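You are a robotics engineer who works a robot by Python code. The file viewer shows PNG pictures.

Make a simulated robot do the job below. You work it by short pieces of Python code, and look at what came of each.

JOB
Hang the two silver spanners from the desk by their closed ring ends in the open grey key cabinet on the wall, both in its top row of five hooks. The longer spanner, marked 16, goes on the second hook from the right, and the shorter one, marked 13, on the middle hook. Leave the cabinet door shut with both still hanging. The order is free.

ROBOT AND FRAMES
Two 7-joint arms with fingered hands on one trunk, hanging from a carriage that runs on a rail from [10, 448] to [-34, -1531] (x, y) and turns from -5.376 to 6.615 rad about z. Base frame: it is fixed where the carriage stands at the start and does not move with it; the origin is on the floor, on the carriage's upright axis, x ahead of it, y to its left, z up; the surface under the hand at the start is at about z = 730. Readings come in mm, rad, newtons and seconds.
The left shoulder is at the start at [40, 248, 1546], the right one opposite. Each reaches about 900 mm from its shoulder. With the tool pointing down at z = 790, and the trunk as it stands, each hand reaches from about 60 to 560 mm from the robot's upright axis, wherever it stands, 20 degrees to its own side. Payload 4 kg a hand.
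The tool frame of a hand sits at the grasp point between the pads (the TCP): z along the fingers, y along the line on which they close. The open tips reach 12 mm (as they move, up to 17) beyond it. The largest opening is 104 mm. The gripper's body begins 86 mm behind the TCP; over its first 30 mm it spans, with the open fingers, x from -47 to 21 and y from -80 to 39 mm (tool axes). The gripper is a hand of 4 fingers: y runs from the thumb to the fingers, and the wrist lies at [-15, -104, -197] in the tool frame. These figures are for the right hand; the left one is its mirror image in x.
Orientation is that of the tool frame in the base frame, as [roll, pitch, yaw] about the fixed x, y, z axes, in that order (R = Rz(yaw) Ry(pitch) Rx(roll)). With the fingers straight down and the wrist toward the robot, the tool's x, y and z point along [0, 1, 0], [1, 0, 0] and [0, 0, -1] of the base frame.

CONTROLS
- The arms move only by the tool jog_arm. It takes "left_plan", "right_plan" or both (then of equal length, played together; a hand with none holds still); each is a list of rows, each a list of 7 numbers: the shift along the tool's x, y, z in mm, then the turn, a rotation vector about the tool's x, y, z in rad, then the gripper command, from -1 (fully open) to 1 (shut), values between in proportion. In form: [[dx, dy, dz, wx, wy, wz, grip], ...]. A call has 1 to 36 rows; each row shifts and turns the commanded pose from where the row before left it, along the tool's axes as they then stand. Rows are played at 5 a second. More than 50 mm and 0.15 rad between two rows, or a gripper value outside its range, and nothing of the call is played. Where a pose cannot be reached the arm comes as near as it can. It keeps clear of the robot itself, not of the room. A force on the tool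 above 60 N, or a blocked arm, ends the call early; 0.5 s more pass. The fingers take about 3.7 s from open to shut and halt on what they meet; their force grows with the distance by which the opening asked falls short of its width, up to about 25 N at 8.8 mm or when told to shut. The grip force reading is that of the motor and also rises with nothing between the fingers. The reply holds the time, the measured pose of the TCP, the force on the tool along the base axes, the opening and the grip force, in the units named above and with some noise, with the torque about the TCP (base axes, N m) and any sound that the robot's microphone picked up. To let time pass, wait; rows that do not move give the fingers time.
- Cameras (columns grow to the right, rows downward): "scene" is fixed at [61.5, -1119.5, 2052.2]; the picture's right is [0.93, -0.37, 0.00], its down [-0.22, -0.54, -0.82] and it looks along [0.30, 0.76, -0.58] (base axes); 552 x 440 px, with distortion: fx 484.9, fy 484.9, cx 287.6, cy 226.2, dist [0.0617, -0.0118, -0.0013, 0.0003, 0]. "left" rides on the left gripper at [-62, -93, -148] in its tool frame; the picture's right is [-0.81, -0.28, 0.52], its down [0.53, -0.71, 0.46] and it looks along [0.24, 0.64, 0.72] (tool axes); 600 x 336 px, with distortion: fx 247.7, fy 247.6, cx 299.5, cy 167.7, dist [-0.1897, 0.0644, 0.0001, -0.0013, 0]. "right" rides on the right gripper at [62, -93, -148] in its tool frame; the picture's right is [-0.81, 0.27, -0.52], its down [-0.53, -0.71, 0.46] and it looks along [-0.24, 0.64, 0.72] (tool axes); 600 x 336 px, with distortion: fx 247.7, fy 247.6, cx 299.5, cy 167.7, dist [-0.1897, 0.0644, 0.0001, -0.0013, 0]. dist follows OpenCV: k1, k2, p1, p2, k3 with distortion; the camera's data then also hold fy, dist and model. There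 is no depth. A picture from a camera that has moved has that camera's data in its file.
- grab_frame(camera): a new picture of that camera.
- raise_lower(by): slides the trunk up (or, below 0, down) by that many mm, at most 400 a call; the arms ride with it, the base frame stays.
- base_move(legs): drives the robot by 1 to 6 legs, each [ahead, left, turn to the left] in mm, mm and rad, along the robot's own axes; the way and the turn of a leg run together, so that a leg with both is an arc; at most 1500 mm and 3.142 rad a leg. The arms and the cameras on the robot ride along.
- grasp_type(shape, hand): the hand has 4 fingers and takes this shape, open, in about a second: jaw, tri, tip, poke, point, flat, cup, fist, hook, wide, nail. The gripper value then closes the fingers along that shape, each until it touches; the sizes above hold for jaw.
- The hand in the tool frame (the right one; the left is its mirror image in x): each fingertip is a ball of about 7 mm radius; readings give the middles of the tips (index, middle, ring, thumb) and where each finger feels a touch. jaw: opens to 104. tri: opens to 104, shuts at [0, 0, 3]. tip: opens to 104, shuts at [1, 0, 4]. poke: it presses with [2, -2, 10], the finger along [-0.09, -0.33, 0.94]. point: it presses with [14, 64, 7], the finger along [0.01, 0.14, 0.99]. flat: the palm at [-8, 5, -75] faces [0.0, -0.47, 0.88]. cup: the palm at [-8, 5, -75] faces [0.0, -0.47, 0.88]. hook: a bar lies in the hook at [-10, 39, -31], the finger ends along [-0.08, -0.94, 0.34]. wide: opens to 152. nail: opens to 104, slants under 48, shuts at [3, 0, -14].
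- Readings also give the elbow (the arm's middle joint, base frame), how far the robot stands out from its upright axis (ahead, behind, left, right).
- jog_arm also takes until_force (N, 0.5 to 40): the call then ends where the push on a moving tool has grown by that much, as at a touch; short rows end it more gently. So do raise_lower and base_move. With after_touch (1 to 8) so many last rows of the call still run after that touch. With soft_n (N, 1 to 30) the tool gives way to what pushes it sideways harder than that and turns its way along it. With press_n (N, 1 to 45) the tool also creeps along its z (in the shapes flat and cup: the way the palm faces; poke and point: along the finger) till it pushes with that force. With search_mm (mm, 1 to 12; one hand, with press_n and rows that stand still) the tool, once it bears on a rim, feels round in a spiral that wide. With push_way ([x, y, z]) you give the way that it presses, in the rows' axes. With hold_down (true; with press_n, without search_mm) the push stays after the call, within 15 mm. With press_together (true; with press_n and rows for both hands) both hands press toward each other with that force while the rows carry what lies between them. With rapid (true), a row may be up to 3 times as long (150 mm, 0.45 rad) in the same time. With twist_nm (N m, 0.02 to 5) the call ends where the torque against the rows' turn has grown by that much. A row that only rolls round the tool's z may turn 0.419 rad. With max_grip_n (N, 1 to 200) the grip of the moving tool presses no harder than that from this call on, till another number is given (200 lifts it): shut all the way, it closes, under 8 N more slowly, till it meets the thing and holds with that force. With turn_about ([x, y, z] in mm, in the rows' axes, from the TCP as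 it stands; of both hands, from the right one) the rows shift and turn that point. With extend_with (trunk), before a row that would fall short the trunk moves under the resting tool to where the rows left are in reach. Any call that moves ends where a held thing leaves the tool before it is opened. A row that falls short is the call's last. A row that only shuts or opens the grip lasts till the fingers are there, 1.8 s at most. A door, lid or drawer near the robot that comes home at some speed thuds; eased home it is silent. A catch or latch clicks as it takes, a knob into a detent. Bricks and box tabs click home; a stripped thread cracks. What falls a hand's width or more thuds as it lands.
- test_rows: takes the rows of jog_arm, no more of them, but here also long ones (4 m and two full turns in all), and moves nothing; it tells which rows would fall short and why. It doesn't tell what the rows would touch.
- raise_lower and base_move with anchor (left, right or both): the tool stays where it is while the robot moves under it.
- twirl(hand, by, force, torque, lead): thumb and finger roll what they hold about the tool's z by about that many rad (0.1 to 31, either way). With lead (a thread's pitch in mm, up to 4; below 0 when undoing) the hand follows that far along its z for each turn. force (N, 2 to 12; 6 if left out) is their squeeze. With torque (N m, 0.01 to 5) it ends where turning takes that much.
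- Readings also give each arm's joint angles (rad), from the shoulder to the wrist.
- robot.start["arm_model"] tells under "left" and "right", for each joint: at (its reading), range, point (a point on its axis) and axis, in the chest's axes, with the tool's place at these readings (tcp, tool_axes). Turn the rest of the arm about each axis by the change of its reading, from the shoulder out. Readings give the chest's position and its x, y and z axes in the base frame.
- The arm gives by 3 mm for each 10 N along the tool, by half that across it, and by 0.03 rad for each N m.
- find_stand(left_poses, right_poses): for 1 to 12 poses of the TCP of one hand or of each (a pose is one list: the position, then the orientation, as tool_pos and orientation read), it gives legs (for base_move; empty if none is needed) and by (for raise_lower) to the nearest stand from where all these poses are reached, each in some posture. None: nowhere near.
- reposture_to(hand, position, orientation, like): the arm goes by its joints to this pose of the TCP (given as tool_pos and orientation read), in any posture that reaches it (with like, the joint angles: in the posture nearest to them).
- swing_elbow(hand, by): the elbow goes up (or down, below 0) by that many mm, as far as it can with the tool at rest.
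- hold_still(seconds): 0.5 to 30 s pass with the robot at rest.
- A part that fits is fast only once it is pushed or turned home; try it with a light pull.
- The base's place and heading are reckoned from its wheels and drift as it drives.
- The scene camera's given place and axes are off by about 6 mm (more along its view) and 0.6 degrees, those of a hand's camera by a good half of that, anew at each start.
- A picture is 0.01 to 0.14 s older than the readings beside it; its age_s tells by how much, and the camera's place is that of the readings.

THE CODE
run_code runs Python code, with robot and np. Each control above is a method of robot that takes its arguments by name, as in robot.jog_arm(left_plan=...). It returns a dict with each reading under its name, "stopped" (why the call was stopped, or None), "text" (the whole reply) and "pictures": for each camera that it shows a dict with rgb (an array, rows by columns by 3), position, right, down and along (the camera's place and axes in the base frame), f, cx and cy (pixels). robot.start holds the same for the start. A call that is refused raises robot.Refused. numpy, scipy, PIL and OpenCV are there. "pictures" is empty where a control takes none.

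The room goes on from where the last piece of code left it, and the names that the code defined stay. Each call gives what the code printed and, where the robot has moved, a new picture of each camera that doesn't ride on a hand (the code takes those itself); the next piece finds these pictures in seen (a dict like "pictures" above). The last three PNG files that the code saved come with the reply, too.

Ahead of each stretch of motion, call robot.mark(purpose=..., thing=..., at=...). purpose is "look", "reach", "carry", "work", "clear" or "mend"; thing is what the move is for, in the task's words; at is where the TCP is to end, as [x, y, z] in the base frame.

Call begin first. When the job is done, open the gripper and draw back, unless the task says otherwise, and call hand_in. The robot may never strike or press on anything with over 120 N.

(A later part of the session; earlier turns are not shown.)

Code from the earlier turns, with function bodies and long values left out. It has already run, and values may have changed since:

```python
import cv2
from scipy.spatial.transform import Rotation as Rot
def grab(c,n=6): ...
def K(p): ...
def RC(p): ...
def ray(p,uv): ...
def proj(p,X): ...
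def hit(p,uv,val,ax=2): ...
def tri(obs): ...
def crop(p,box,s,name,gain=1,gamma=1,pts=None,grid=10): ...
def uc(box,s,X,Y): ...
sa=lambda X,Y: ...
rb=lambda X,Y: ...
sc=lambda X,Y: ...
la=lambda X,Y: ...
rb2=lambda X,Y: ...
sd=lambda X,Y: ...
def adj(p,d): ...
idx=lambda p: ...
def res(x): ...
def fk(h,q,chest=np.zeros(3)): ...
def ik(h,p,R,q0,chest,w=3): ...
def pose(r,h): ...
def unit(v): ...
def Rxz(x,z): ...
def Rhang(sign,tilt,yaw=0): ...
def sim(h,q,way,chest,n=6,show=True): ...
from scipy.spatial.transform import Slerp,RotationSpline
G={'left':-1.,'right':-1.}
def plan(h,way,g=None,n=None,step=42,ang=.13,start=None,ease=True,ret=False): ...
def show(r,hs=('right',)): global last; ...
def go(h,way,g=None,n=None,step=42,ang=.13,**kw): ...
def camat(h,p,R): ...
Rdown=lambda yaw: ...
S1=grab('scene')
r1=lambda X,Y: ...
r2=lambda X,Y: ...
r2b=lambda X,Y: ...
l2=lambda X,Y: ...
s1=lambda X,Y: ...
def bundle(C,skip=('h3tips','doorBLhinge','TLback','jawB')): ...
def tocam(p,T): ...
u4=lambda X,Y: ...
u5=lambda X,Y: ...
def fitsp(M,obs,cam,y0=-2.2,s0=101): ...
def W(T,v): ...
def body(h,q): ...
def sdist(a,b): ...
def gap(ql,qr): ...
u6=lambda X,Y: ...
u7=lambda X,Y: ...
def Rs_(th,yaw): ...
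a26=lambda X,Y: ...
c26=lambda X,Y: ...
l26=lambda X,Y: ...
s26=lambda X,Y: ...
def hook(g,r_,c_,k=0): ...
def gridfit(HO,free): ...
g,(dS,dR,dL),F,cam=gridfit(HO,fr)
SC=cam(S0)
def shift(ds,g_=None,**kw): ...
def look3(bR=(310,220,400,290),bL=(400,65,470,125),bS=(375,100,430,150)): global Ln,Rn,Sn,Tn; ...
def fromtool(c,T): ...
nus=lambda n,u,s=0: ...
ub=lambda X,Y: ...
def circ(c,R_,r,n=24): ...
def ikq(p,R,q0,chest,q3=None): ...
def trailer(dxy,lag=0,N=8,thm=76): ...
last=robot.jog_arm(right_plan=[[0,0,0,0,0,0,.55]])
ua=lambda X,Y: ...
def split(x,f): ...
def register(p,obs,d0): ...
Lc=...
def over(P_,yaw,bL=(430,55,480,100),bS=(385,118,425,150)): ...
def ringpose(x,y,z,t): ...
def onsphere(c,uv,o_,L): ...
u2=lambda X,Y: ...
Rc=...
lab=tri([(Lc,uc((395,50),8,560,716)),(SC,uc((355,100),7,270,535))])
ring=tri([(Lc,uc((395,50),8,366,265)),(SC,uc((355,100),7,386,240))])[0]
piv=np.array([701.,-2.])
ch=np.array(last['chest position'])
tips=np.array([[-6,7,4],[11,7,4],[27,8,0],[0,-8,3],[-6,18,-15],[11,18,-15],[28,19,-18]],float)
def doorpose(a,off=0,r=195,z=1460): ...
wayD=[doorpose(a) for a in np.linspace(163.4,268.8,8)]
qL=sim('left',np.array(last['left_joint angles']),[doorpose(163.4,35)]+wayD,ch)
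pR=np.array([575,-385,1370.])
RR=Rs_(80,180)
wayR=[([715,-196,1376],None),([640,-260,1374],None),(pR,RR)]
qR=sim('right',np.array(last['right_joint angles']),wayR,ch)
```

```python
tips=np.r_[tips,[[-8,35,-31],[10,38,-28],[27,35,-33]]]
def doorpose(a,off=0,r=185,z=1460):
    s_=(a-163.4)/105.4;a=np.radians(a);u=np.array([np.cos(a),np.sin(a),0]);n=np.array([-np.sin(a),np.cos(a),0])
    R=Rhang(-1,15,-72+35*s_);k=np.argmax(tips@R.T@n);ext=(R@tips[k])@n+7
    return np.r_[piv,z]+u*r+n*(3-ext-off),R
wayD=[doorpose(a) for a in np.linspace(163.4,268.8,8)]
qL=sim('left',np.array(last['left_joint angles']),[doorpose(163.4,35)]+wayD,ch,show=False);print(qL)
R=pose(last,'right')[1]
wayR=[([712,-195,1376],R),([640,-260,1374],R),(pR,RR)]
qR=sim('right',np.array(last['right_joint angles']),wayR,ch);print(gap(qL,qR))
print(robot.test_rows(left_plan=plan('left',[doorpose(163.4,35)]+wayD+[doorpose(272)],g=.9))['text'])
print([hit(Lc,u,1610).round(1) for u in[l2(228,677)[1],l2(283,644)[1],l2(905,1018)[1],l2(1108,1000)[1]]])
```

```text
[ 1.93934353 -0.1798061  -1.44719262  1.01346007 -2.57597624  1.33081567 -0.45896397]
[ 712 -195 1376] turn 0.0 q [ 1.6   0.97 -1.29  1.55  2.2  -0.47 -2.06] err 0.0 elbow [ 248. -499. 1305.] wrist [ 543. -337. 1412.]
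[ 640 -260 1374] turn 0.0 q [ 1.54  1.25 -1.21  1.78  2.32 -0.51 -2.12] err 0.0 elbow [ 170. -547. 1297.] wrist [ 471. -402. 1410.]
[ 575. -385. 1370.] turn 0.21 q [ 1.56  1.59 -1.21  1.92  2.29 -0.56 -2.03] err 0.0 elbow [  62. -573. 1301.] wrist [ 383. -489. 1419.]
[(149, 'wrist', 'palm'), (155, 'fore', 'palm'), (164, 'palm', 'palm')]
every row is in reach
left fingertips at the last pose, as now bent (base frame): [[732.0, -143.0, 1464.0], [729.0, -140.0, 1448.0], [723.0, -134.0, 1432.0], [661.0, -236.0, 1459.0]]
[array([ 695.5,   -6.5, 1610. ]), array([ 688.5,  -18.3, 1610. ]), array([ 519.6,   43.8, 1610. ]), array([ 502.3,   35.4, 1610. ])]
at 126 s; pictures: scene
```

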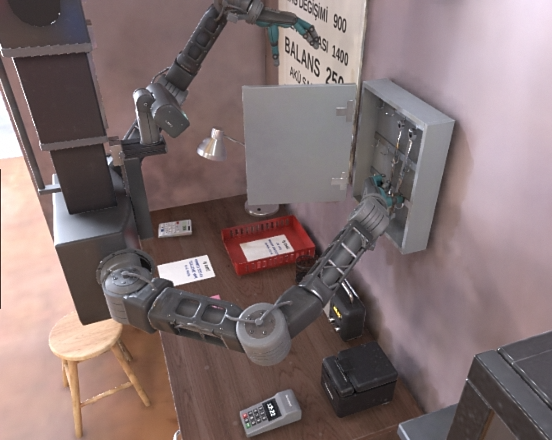

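```python
pre=doorpose(163.4,28)
robot.mark(purpose='reach',thing='cabinet door',at=pre[0].tolist())
N=14
rr=plan('right',wayR,n=N,g=.5);ll=plan('left',[pre],n=N,g=.9)
p0,R0l=pose(last,'left');Rm=Slerp([0,1],Rot.from_matrix([R0l,pre[1]]))(.65).as_matrix()
ll=plan('left',[([560,135,1520],Rm),pre],n=N,g=.9);G['left']=.9
r=show(robot.jog_arm(right_plan=rr,left_plan=ll),('right','left'))
look3()
crop(Rn,(0,0,600,336),2,'a.png',gamma=.8,grid=20);crop(Ln,(0,0,600,336),2,'b.png',gain=1.3,grid=50);crop(Sn,(355,95,435,235),7,'c.png')
```

```text
t 129.4 stopped None chest [0.2, 0.1, 1290.3]
{'tool_pos': [575.4, -385.2, 1370.1], 'orientation': [3.125, 1.403, 3.128], 'contact_force': [0.0, -0.7, 0.4], 'ft_torque': [-0.02, -0.02, -0.03], 'width': 25.9, 'grasp_force': 0.1, 'shape': 'nail', 'fingertips': [[1.8, 19.1, -13.7], [-9.9, -4.7, -46.9], [-25.0, -6.7, -55.1], [3.2, -21.2, -15.0]], 'joint angles': [1.517, 1.597, -1.173, 1.92, 2.316, -0.55, -2.058], 'elbow': [58.1, -573.6, 1302.4]}
{'tool_pos': [533.5, 89.4, 1459.0], 'orientation': [3.139, 1.306, 1.881], 'contact_force': [-0.4, -0.1, 0.3], 'ft_torque': [0.0, 0.0, -0.03], 'width': 5.4, 'grasp_force': 0.0, 'shape': 'jaw', 'fingertips': [[-5.7, 10.5, 3.5], [11.4, 8.4, 3.4], [27.1, 10.0, -0.4], [0.1, -10.0, 2.6]], 'joint angles': [1.747, 1.052, -1.15, 2.093, -1.937, 0.843, -1.045], 'elbow': [218.9, 516.0, 1334.0]}
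{"left joints allow a turn about the tool's z of": [3.316, -6.283], "right joints allow a turn about the tool's z of": [0.349, -2.618]}
at 129 s; pictures: scene, a.png, b.png, c.png
```

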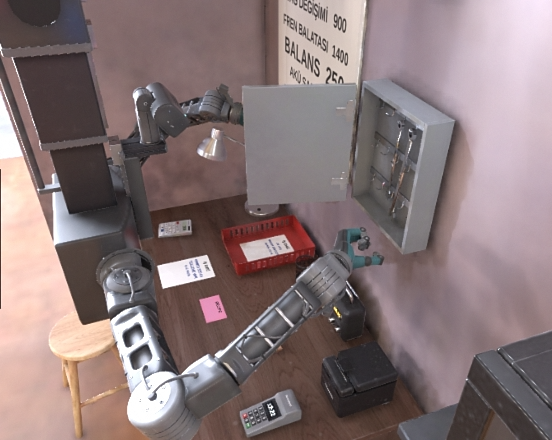

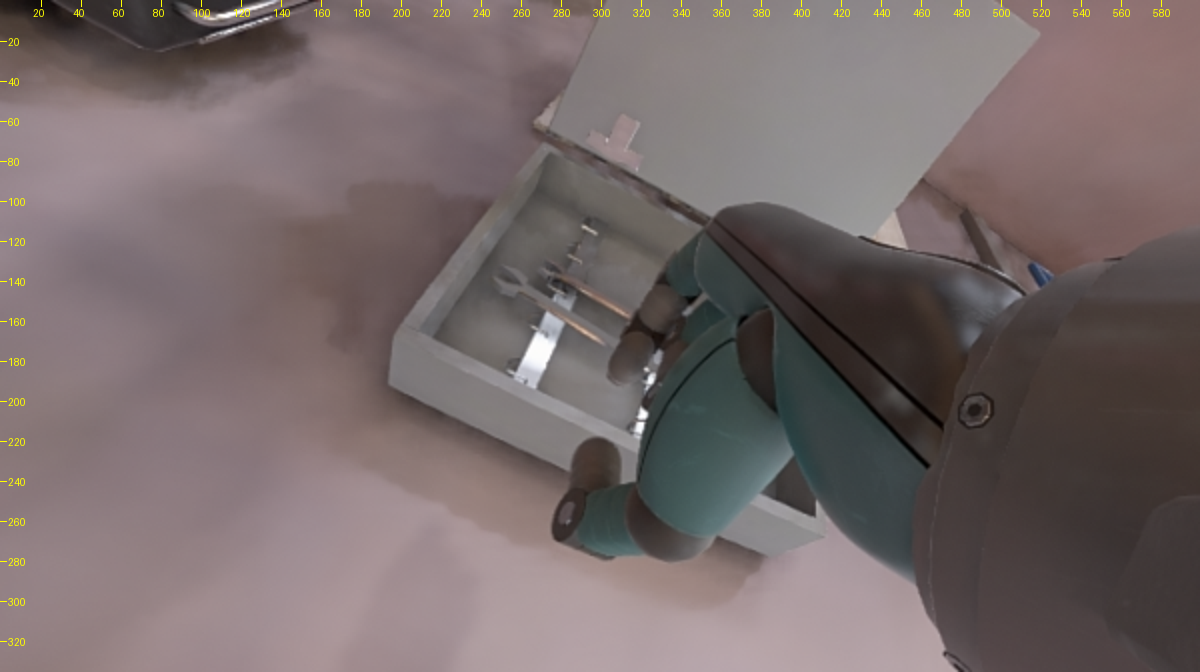

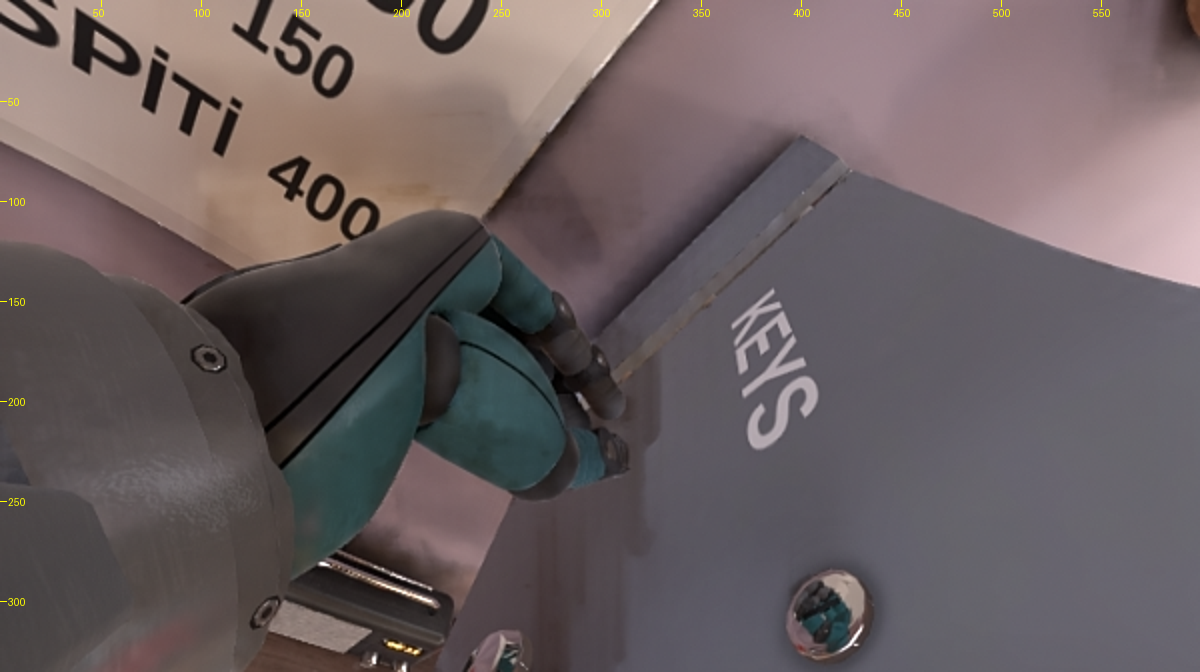

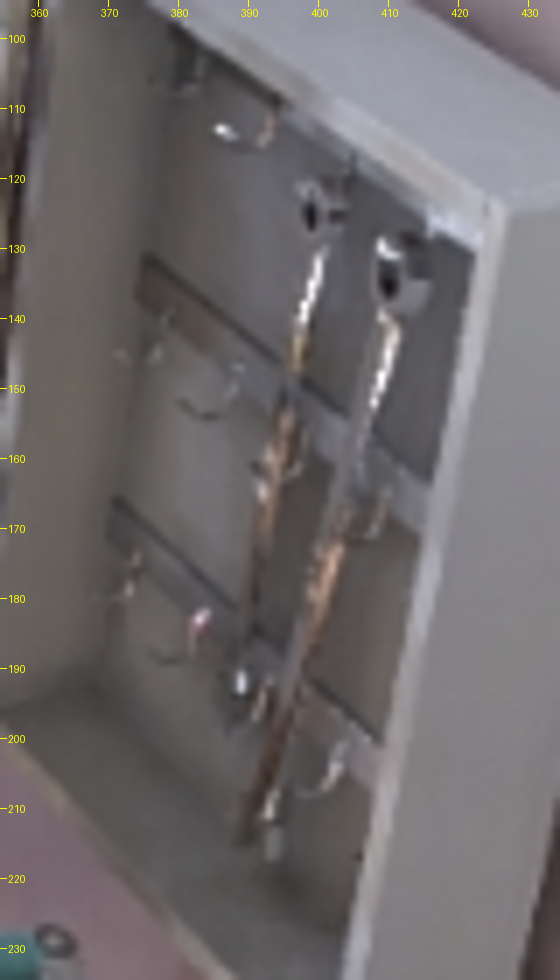

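```python
a=np.radians(163.4);u=np.array([np.cos(a),np.sin(a),0]);n=np.array([-np.sin(a),np.cos(a),0]);o3=np.r_[piv,0]
Lc=adj(Ln,dL)
for uv in[(415,307),(394,307),(248,328),(388,185),(427,85),(599,143)]:
    for off in(3,-15):
        o_,d=ray(Lc,uv);P=o_+d*((o3+n*off-o_)@n)/(d@n);print(uv,off,'r',((P-o3)@u).round(),'z',P[2].round())
print('free corner',tri([(adj(Rn,dR),(520,16.5)),(SC,sd(120,118)[1])]))
```

```text
(415, 307) 3 r 266.0 z 1511.0
(415, 307) -15 r 279.0 z 1521.0
(394, 307) 3 r 261.0 z 1501.0
(394, 307) -15 r 275.0 z 1512.0
(248, 328) 3 r 220.0 z 1346.0
(248, 328) -15 r 243.0 z 1386.0
(388, 185) 3 r 154.0 z 1514.0
(388, 185) -15 r 189.0 z 1523.0
(427, 85) 3 r 17.0 z 1606.0
(427, 85) -15 r 78.0 z 1597.0
(599, 143) 3 r 238.0 z 1606.0
(599, 143) -15 r 257.0 z 1597.0
free corner (array([ 410.2,   67.3, 1611.5]), [0.5, 0.5])
at 129 s; pictures: none, as the robot has not moved
```

```python
robot.mark(purpose='work',thing='cabinet door',at=doorpose(268.8,r=178)[0].tolist())
way=[doorpose(163.4,o_,r=r_) for o_,r_ in[(18,181),(7,179)]]+[doorpose(a,r=178) for a in[164.5,168,173,179,186,193,200,207,214,221,228,234,240,245,249.5,253,256,258]]
st=pose(last,'left');rows=[]
for p1,R1 in way:
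    rows.append([float(v) for v in np.r_[st[1].T@(p1-st[0]),Rot.from_matrix(st[1].T@R1).as_rotvec(),.9]]);st=(p1,R1)
r=show(robot.jog_arm(left_plan=rows),('left',))
look3()
crop(Rn,(0,0,600,336),2,'a.png',gamma=.8,grid=20);crop(Ln,(0,0,600,336),2,'b.png',gain=1.3,grid=50);crop(Sn,(335,70,465,265),5,'c.png')
```

```text
t 133.7 stopped None chest [0.2, 0.0, 1290.3]
{'tool_pos': [653.1, -175.2, 1461.0], 'orientation': [-3.126, 1.308, 2.447], 'contact_force': [0.7, 0.2, -0.2], 'ft_torque': [-0.01, 0.0, 0.02], 'width': 5.4, 'grasp_force': 0.0, 'shape': 'jaw', 'fingertips': [[-5.7, 10.5, 3.5], [11.4, 8.4, 3.4], [27.1, 10.0, -0.4], [0.1, -10.0, 2.6]], 'joint angles': [2.011, -0.045, -1.518, 1.255, -2.471, 1.342, -0.377], 'elbow': [329.9, 203.7, 1429.3]}
{"left joints allow a turn about the tool's z of": [0.873, -4.712], 'heard': 'click'}
at 134 s; pictures: scene, a.png, b.png, c.png
```

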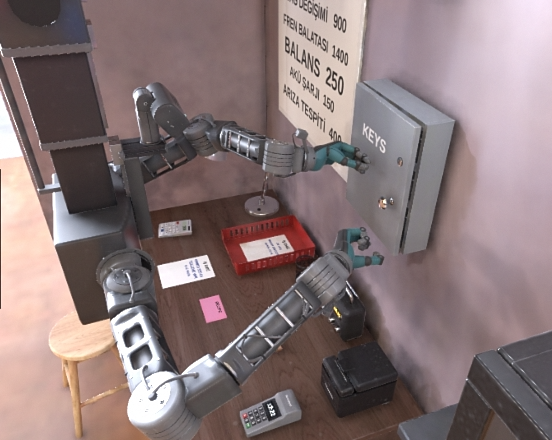

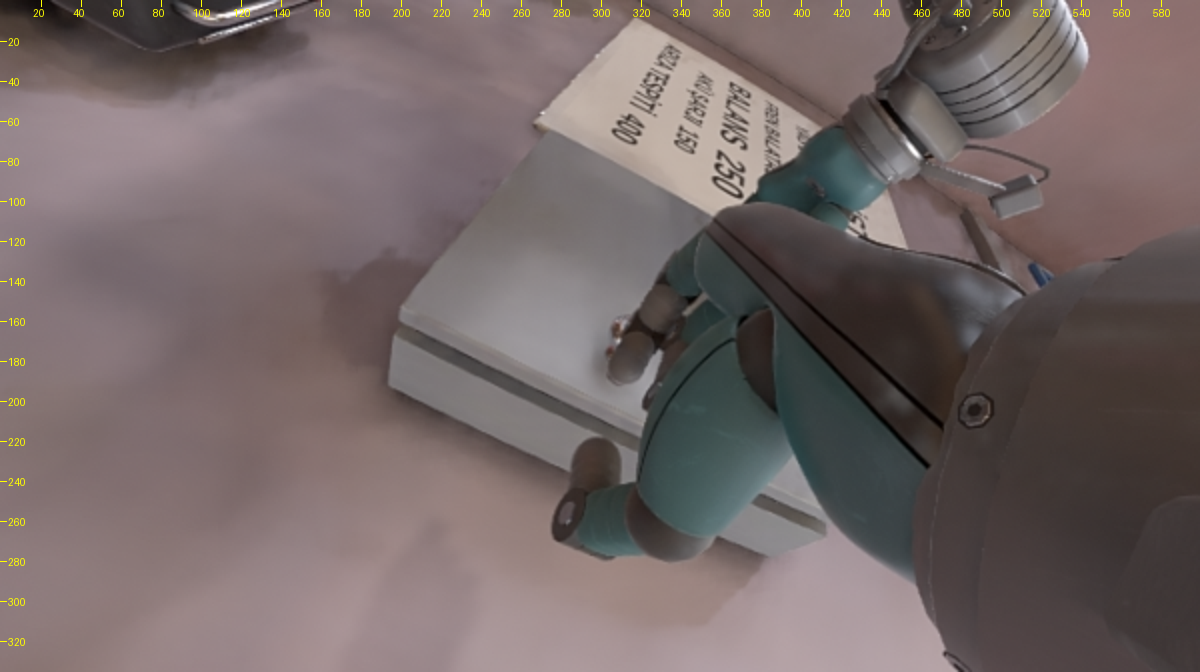

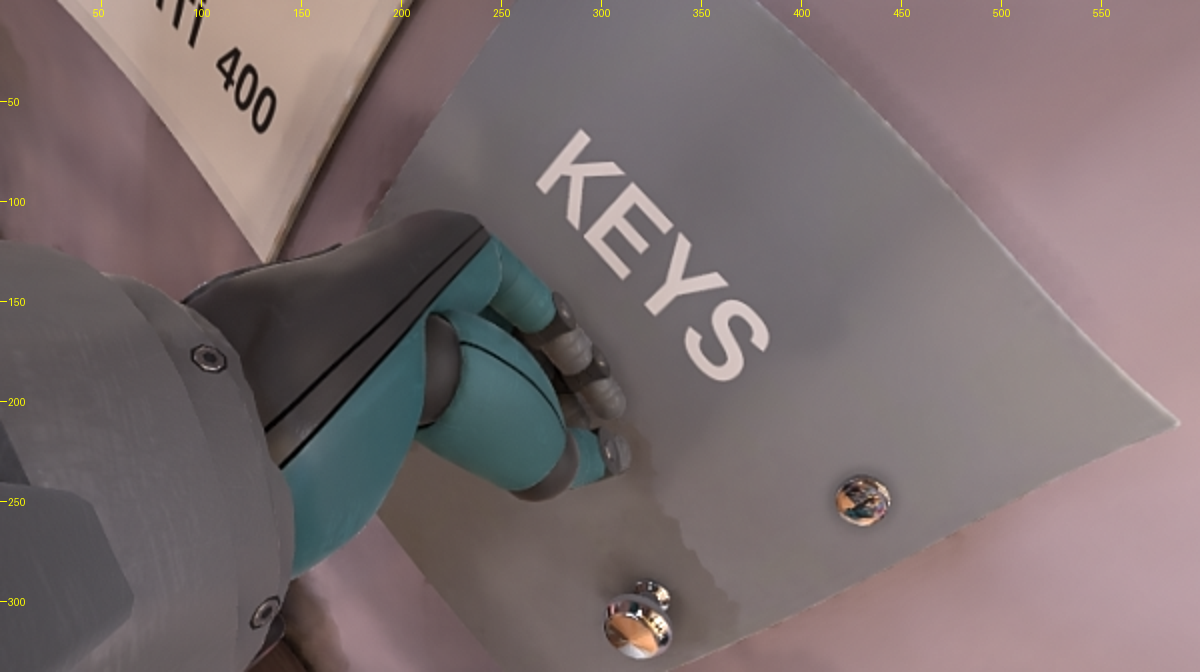

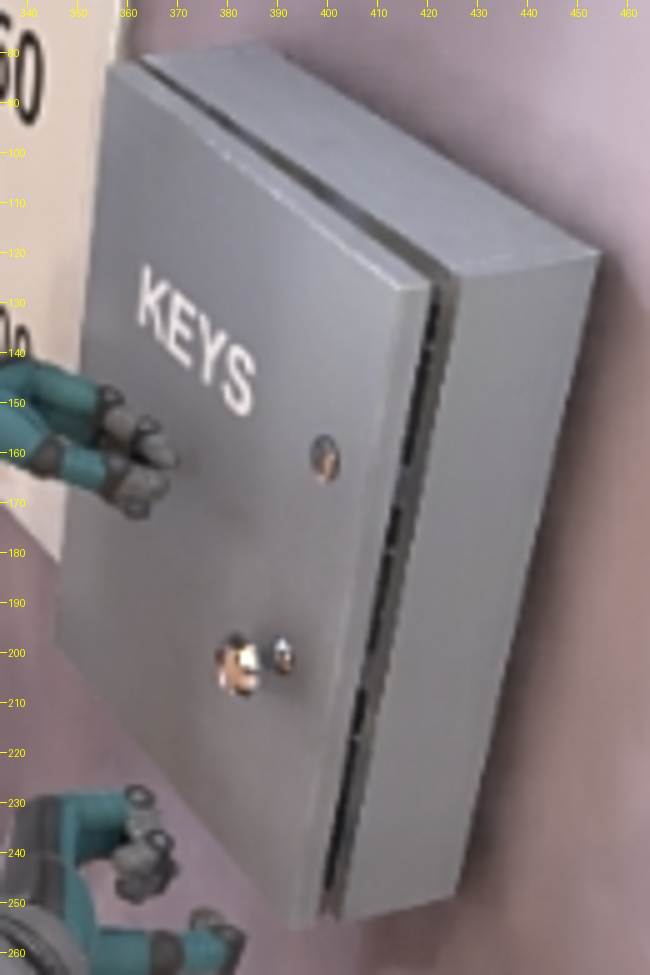

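```python
way=[doorpose(a,r=178) for a in[260,262,264,265.5,266.7,267.7,268.6,269.4,270.1,270.8]]
st=pose(last,'left');rows=[]
for p1,R1 in way:
    rows.append([float(v) for v in np.r_[st[1].T@(p1-st[0]),Rot.from_matrix(st[1].T@R1).as_rotvec(),.9]]);st=(p1,R1)
r=show(robot.jog_arm(left_plan=rows,until_force=5),('left',))
look3()
crop(Rn,(170,120,430,300),4,'a.png',gamma=.8,grid=20);crop(Ln,(0,0,600,336),2,'b.png',gain=1.3,grid=50);crop(Sn,(335,70,465,265),5,'c.png')
```

```text
t 136.1 stopped stopped in row 9 (left hand): the force on the tool changed by as much as was asked; the commanded pose now lies on the row's line, as far along as the tool got chest [-0.2, 0.1, 1289.9]
{'tool_pos': [680.5, -180.2, 1458.4], 'orientation': [3.138, 1.312, 2.49], 'contact_force': [-3.4, 0.0, -1.0], 'ft_torque': [0.04, -0.03, 0.01], 'width': 4.7, 'grasp_force': 0.0, 'shape': 'jaw', 'fingertips': [[-6.6, 8.1, 4.0], [11.9, 9.8, 4.6], [27.1, 10.0, -0.4], [0.1, -10.0, 2.6]], 'touch': [[-9.8, 8.5, 12.0], None, None, None], 'joint angles': [2.042, -0.14, -1.6, 1.073, -2.428, 1.292, -0.365], 'elbow': [324.6, 173.9, 1433.9]}
{"left joints allow a turn about the tool's z of": [1.047, -1.047], 'stopped in row 9 (left hand)': "the force on the tool changed by as much as was asked; the commanded pose now lies on the row's line, as far along as the tool got"}
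at 136 s; pictures: scene, a.png, b.png, c.png
```

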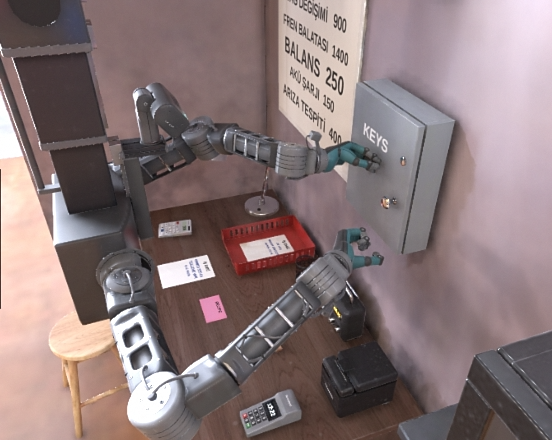

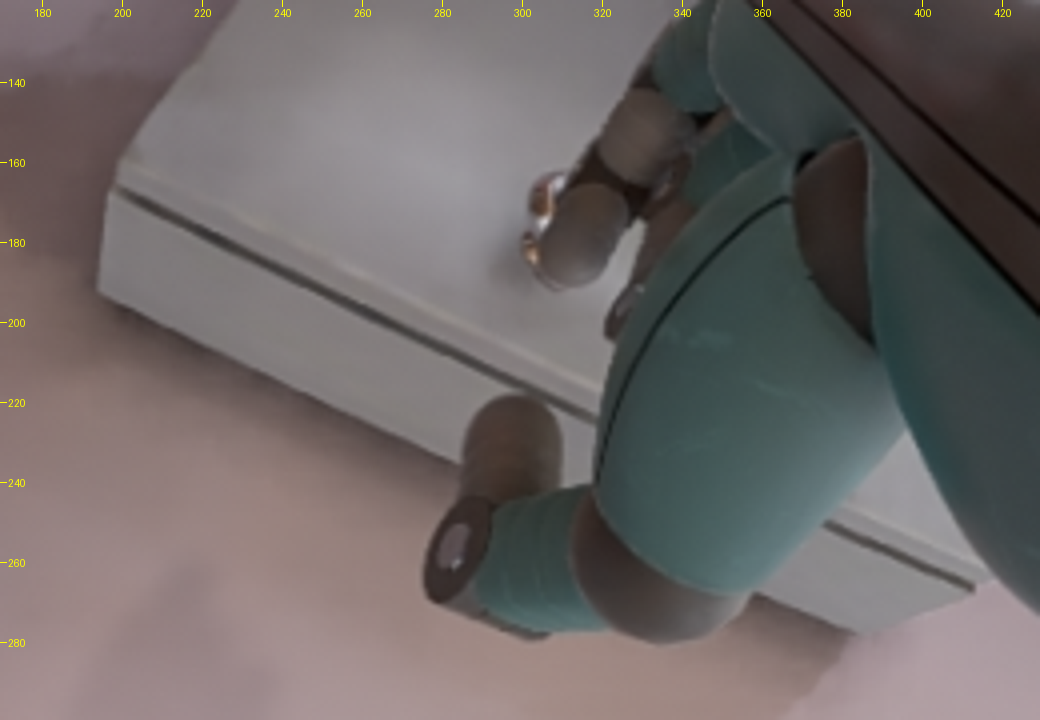

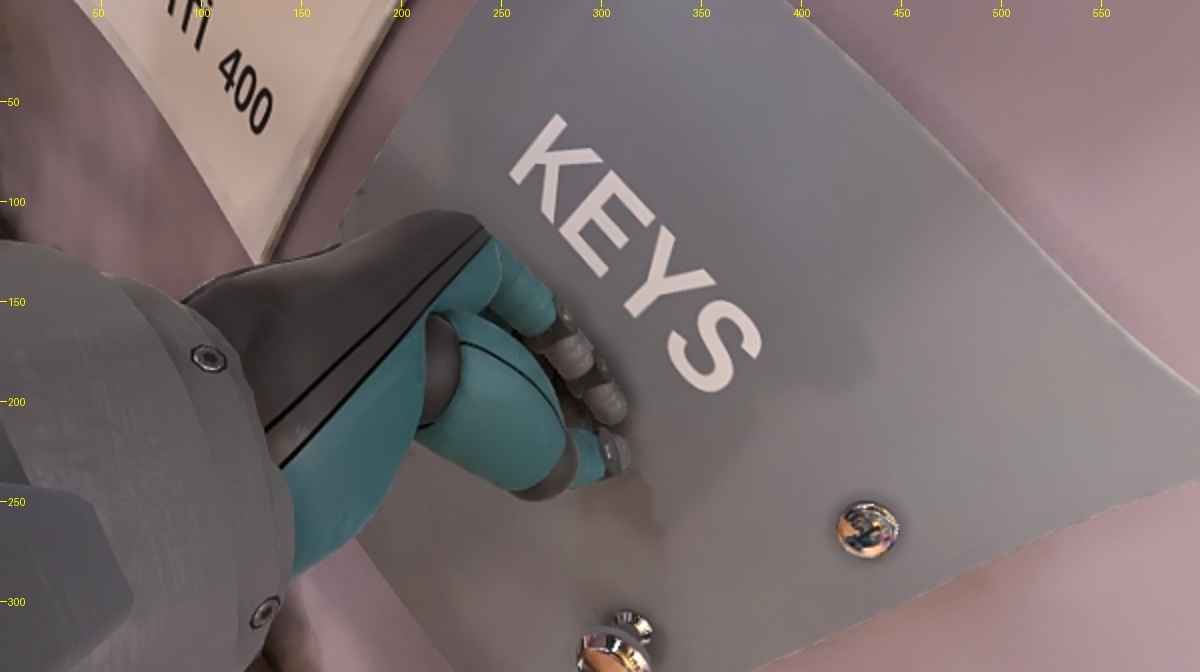

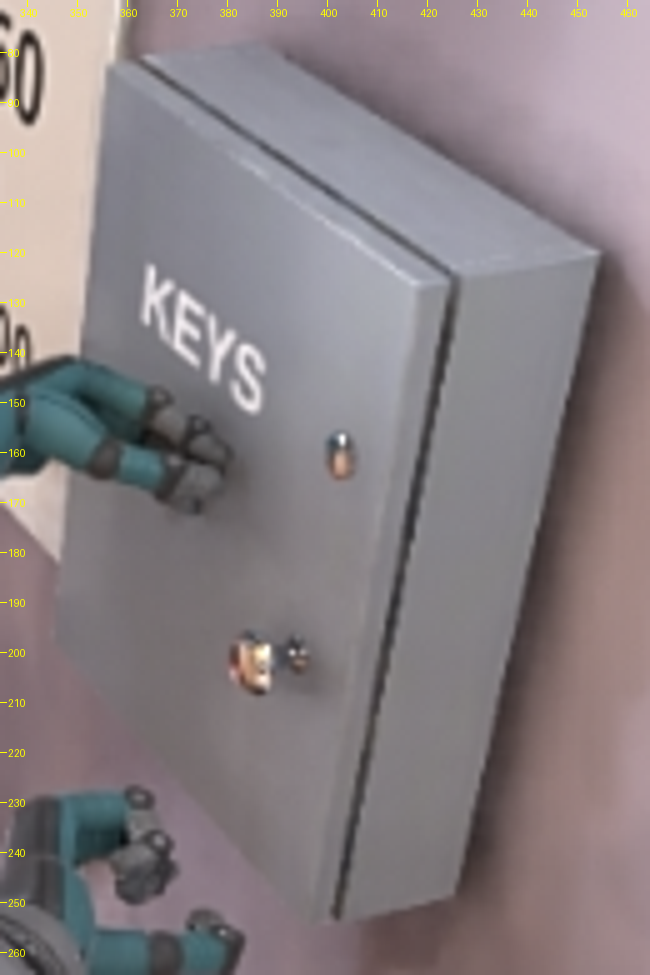

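```python
crop(Sn,(350,70,460,140),10,'a.png')
uz=lambda X,Y:uc((335,70),5,X,Y)
A_,B_=hit(SC,uz(108,65),1610),hit(SC,uz(417,289),1610);C_,D_=hit(SC,s1(145,92)[1],1610),hit(SC,sa(583,330)[1],1610)
print(A_,B_,np.degrees(np.arctan2(*(B_-A_)[1::-1])),C_,D_,np.degrees(np.arctan2(*(D_-C_)[1::-1])))
Sc_=Sn;Rc_=Rn
```

```text
[ 699.83522288   -9.73739884 1610.        ] [ 689.80469409 -308.74411614 1610.        ] -91.92133318995553 [ 721.27129161   -5.95848189 1610.        ] [ 715.67156312 -303.46491621 1610.        ] -91.07830585042926
at 136 s; pictures: a.png
```

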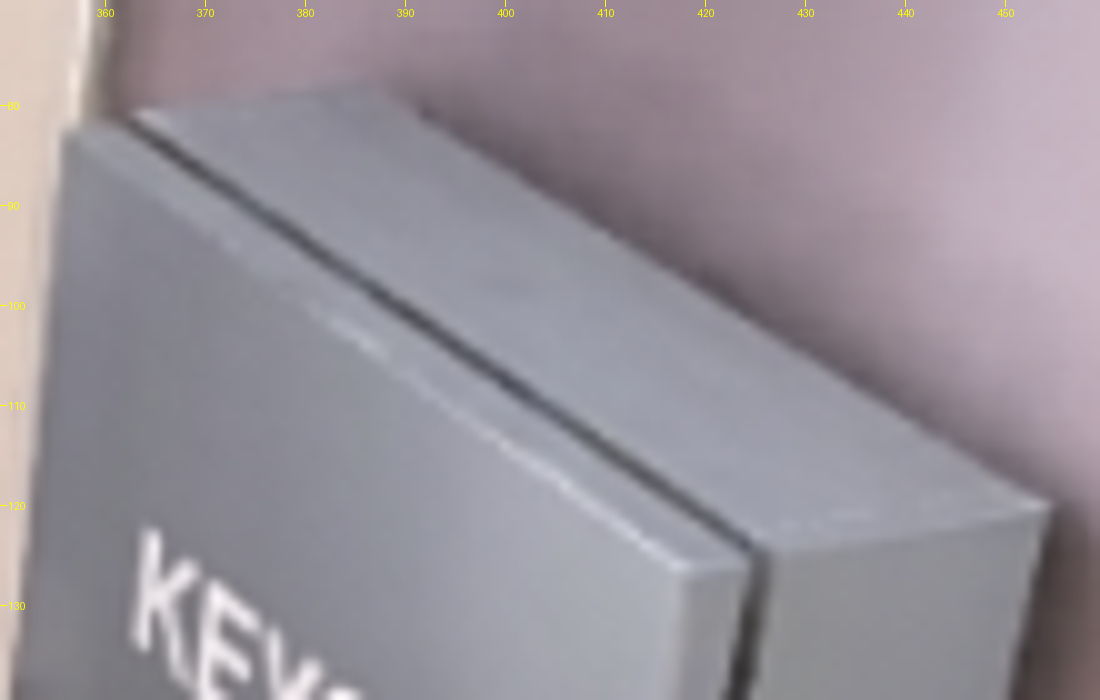

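```python
p,R=pose(last,'left');pe=p+[-125,45,0]
robot.mark(purpose='clear',thing='cabinet door',at=pe.tolist())
ll=plan('left',[(p+[-30,4,0],R),(pe,R)],n=7)
for x,g_ in zip(ll,[.9,.9,.5,.1,-.3,-.7,-1]):x[6]=g_
rr=[[0,0,0,0,0,0,g_] for g_ in[.3,.1,-.1,-.3,-.6,-.8,-1]]
r=show(robot.jog_arm(left_plan=ll,right_plan=rr),('left','right'))
r=show(robot.hold_still(seconds=1.5),('left','right'))
look3()
crop(Sn,(335,70,465,265),5,'a.png');crop(Sn,(140,190,420,440),4,'b.png',grid=20);crop(S1,(140,190,420,440),4,'c.png',grid=20)
f=lambda S:S['rgb'][185:215,400:418].mean(2)
print('door edge shift px',cv2.phaseCorrelate(Sc_['rgb'][150:215,385:408].mean(2),Sn['rgb'][150:215,385:408].mean(2)))
```

```text
t 138.1 stopped None chest [0.2, 0.1, 1289.9]
{'tool_pos': [557.0, -133.3, 1459.1], 'orientation': [3.131, 1.311, 2.494], 'contact_force': [0.3, -0.3, 0.5], 'ft_torque': [0.02, -0.01, -0.01], 'width': 97.6, 'grasp_force': 0.0, 'shape': 'jaw', 'fingertips': [[-6.2, 54.7, 3.2], [11.7, 59.6, 4.1], [28.1, 59.7, 0.1], [0.0, -58.9, 1.4]], 'joint angles': [2.135, 0.091, -1.536, 1.648, -2.37, 1.609, -0.188], 'elbow': [315.1, 247.4, 1464.2]}
{'tool_pos': [575.6, -384.8, 1370.0], 'orientation': [3.115, 1.401, 3.118], 'contact_force': [0.5, -0.4, 0.3], 'ft_torque': [0.01, 0.0, -0.01], 'width': 97.4, 'grasp_force': 0.0, 'shape': 'nail', 'fingertips': [[0.0, 57.9, 2.5], [-9.9, -4.7, -46.9], [-25.0, -6.7, -55.1], [1.0, -59.1, 0.3]], 'joint angles': [1.517, 1.595, -1.171, 1.918, 2.313, -0.55, -2.054], 'elbow': [58.1, -573.6, 1302.4]}
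{"left joints allow a turn about the tool's z of": [1.047, -4.363], "right joints allow a turn about the tool's z of": [0.349, -2.443]}
t 139.7 stopped None chest [0.2, 0.1, 1289.9]
{'tool_pos': [556.7, -133.7, 1459.1], 'orientation': [3.131, 1.311, 2.494], 'contact_force': [-0.5, 0.5, 0.3], 'mean force': [-0.2, -0.12, 0.11], 'ft_torque': [-0.01, -0.01, 0.0], 'width': 97.5, 'grasp_force': 0.0, 'shape': 'jaw', 'fingertips': [[-6.2, 54.7, 3.2], [11.7, 59.6, 4.1], [28.1, 59.7, 0.1], [0.0, -58.9, 1.4]], 'joint angles': [2.135, 0.091, -1.536, 1.648, -2.37, 1.609, -0.188], 'elbow': [315.1, 247.4, 1464.2]}
{'tool_pos': [575.6, -384.8, 1370.0], 'orientation': [3.115, 1.401, 3.118], 'contact_force': [0.1, -0.3, -0.2], 'mean force': [-0.01, 0.16, -0.07], 'ft_torque': [0.04, -0.04, 0.02], 'width': 98.7, 'grasp_force': 0.1, 'shape': 'nail', 'fingertips': [[0.0, 57.9, 2.5], [-9.9, -4.7, -46.9], [-25.0, -6.7, -55.1], [0.8, -60.8, 1.2]], 'joint angles': [1.517, 1.595, -1.171, 1.918, 2.313, -0.55, -2.054], 'elbow': [58.1, -573.6, 1302.4]}
door edge shift px ((-0.039336731578041295, -0.14826310243105922), 0.7946305632817509)
at 141 s; pictures: scene, a.png, b.png, c.png
```

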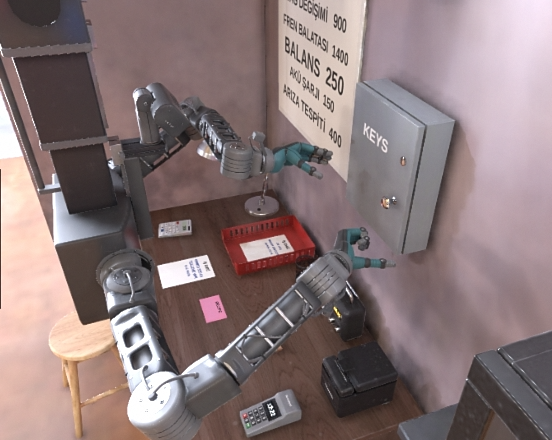

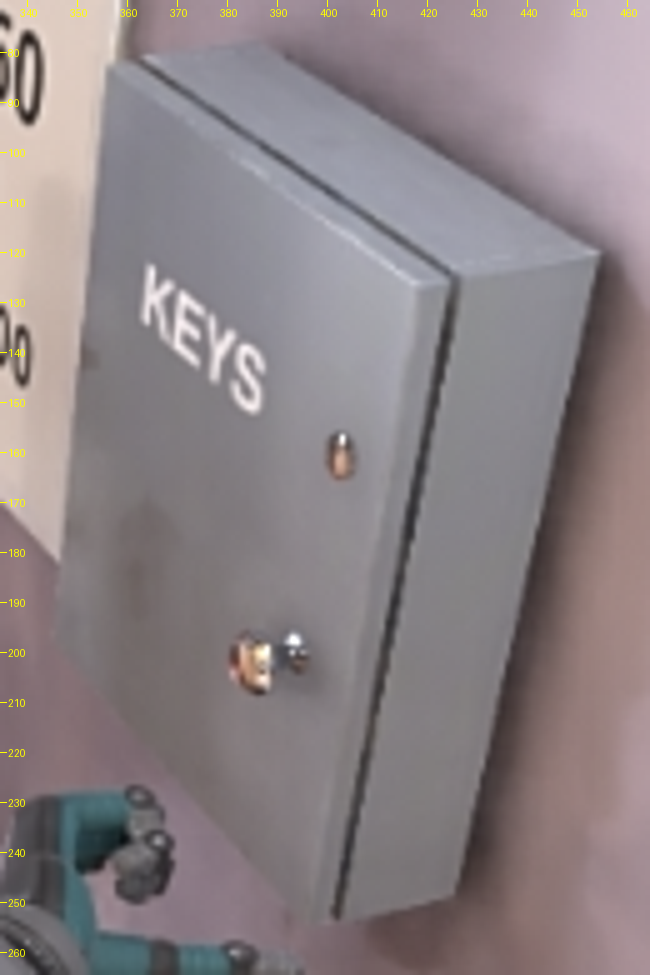

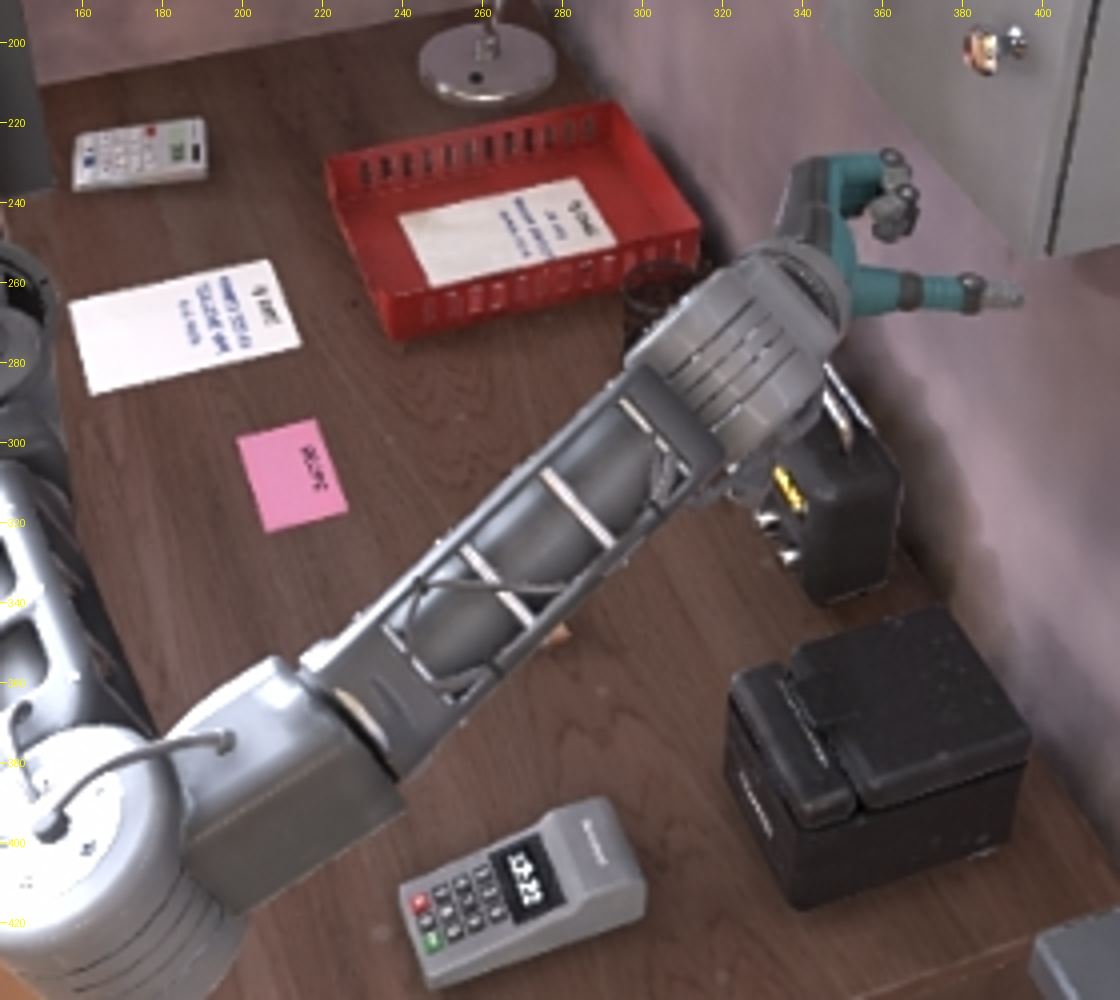

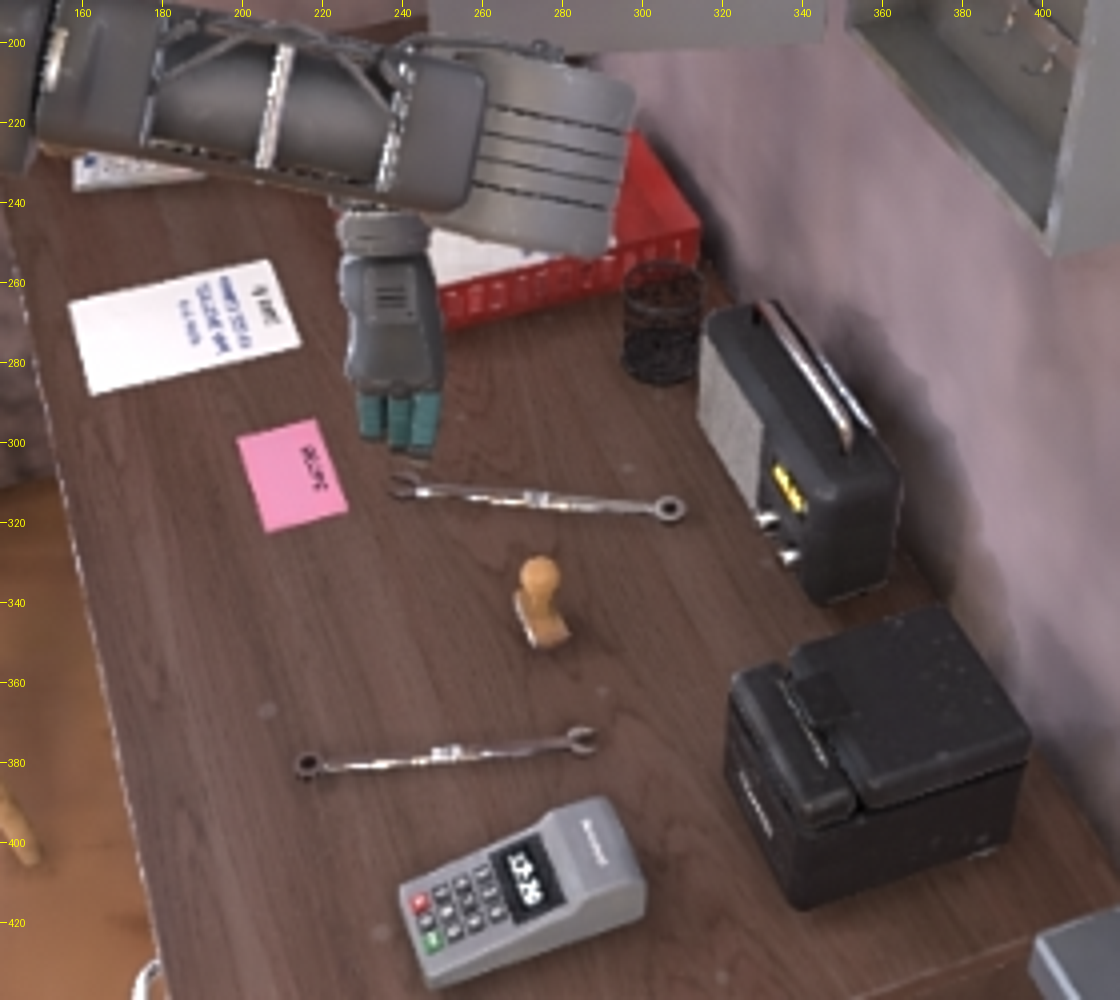

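Request:
hand_in()

```text
Handed in.
```

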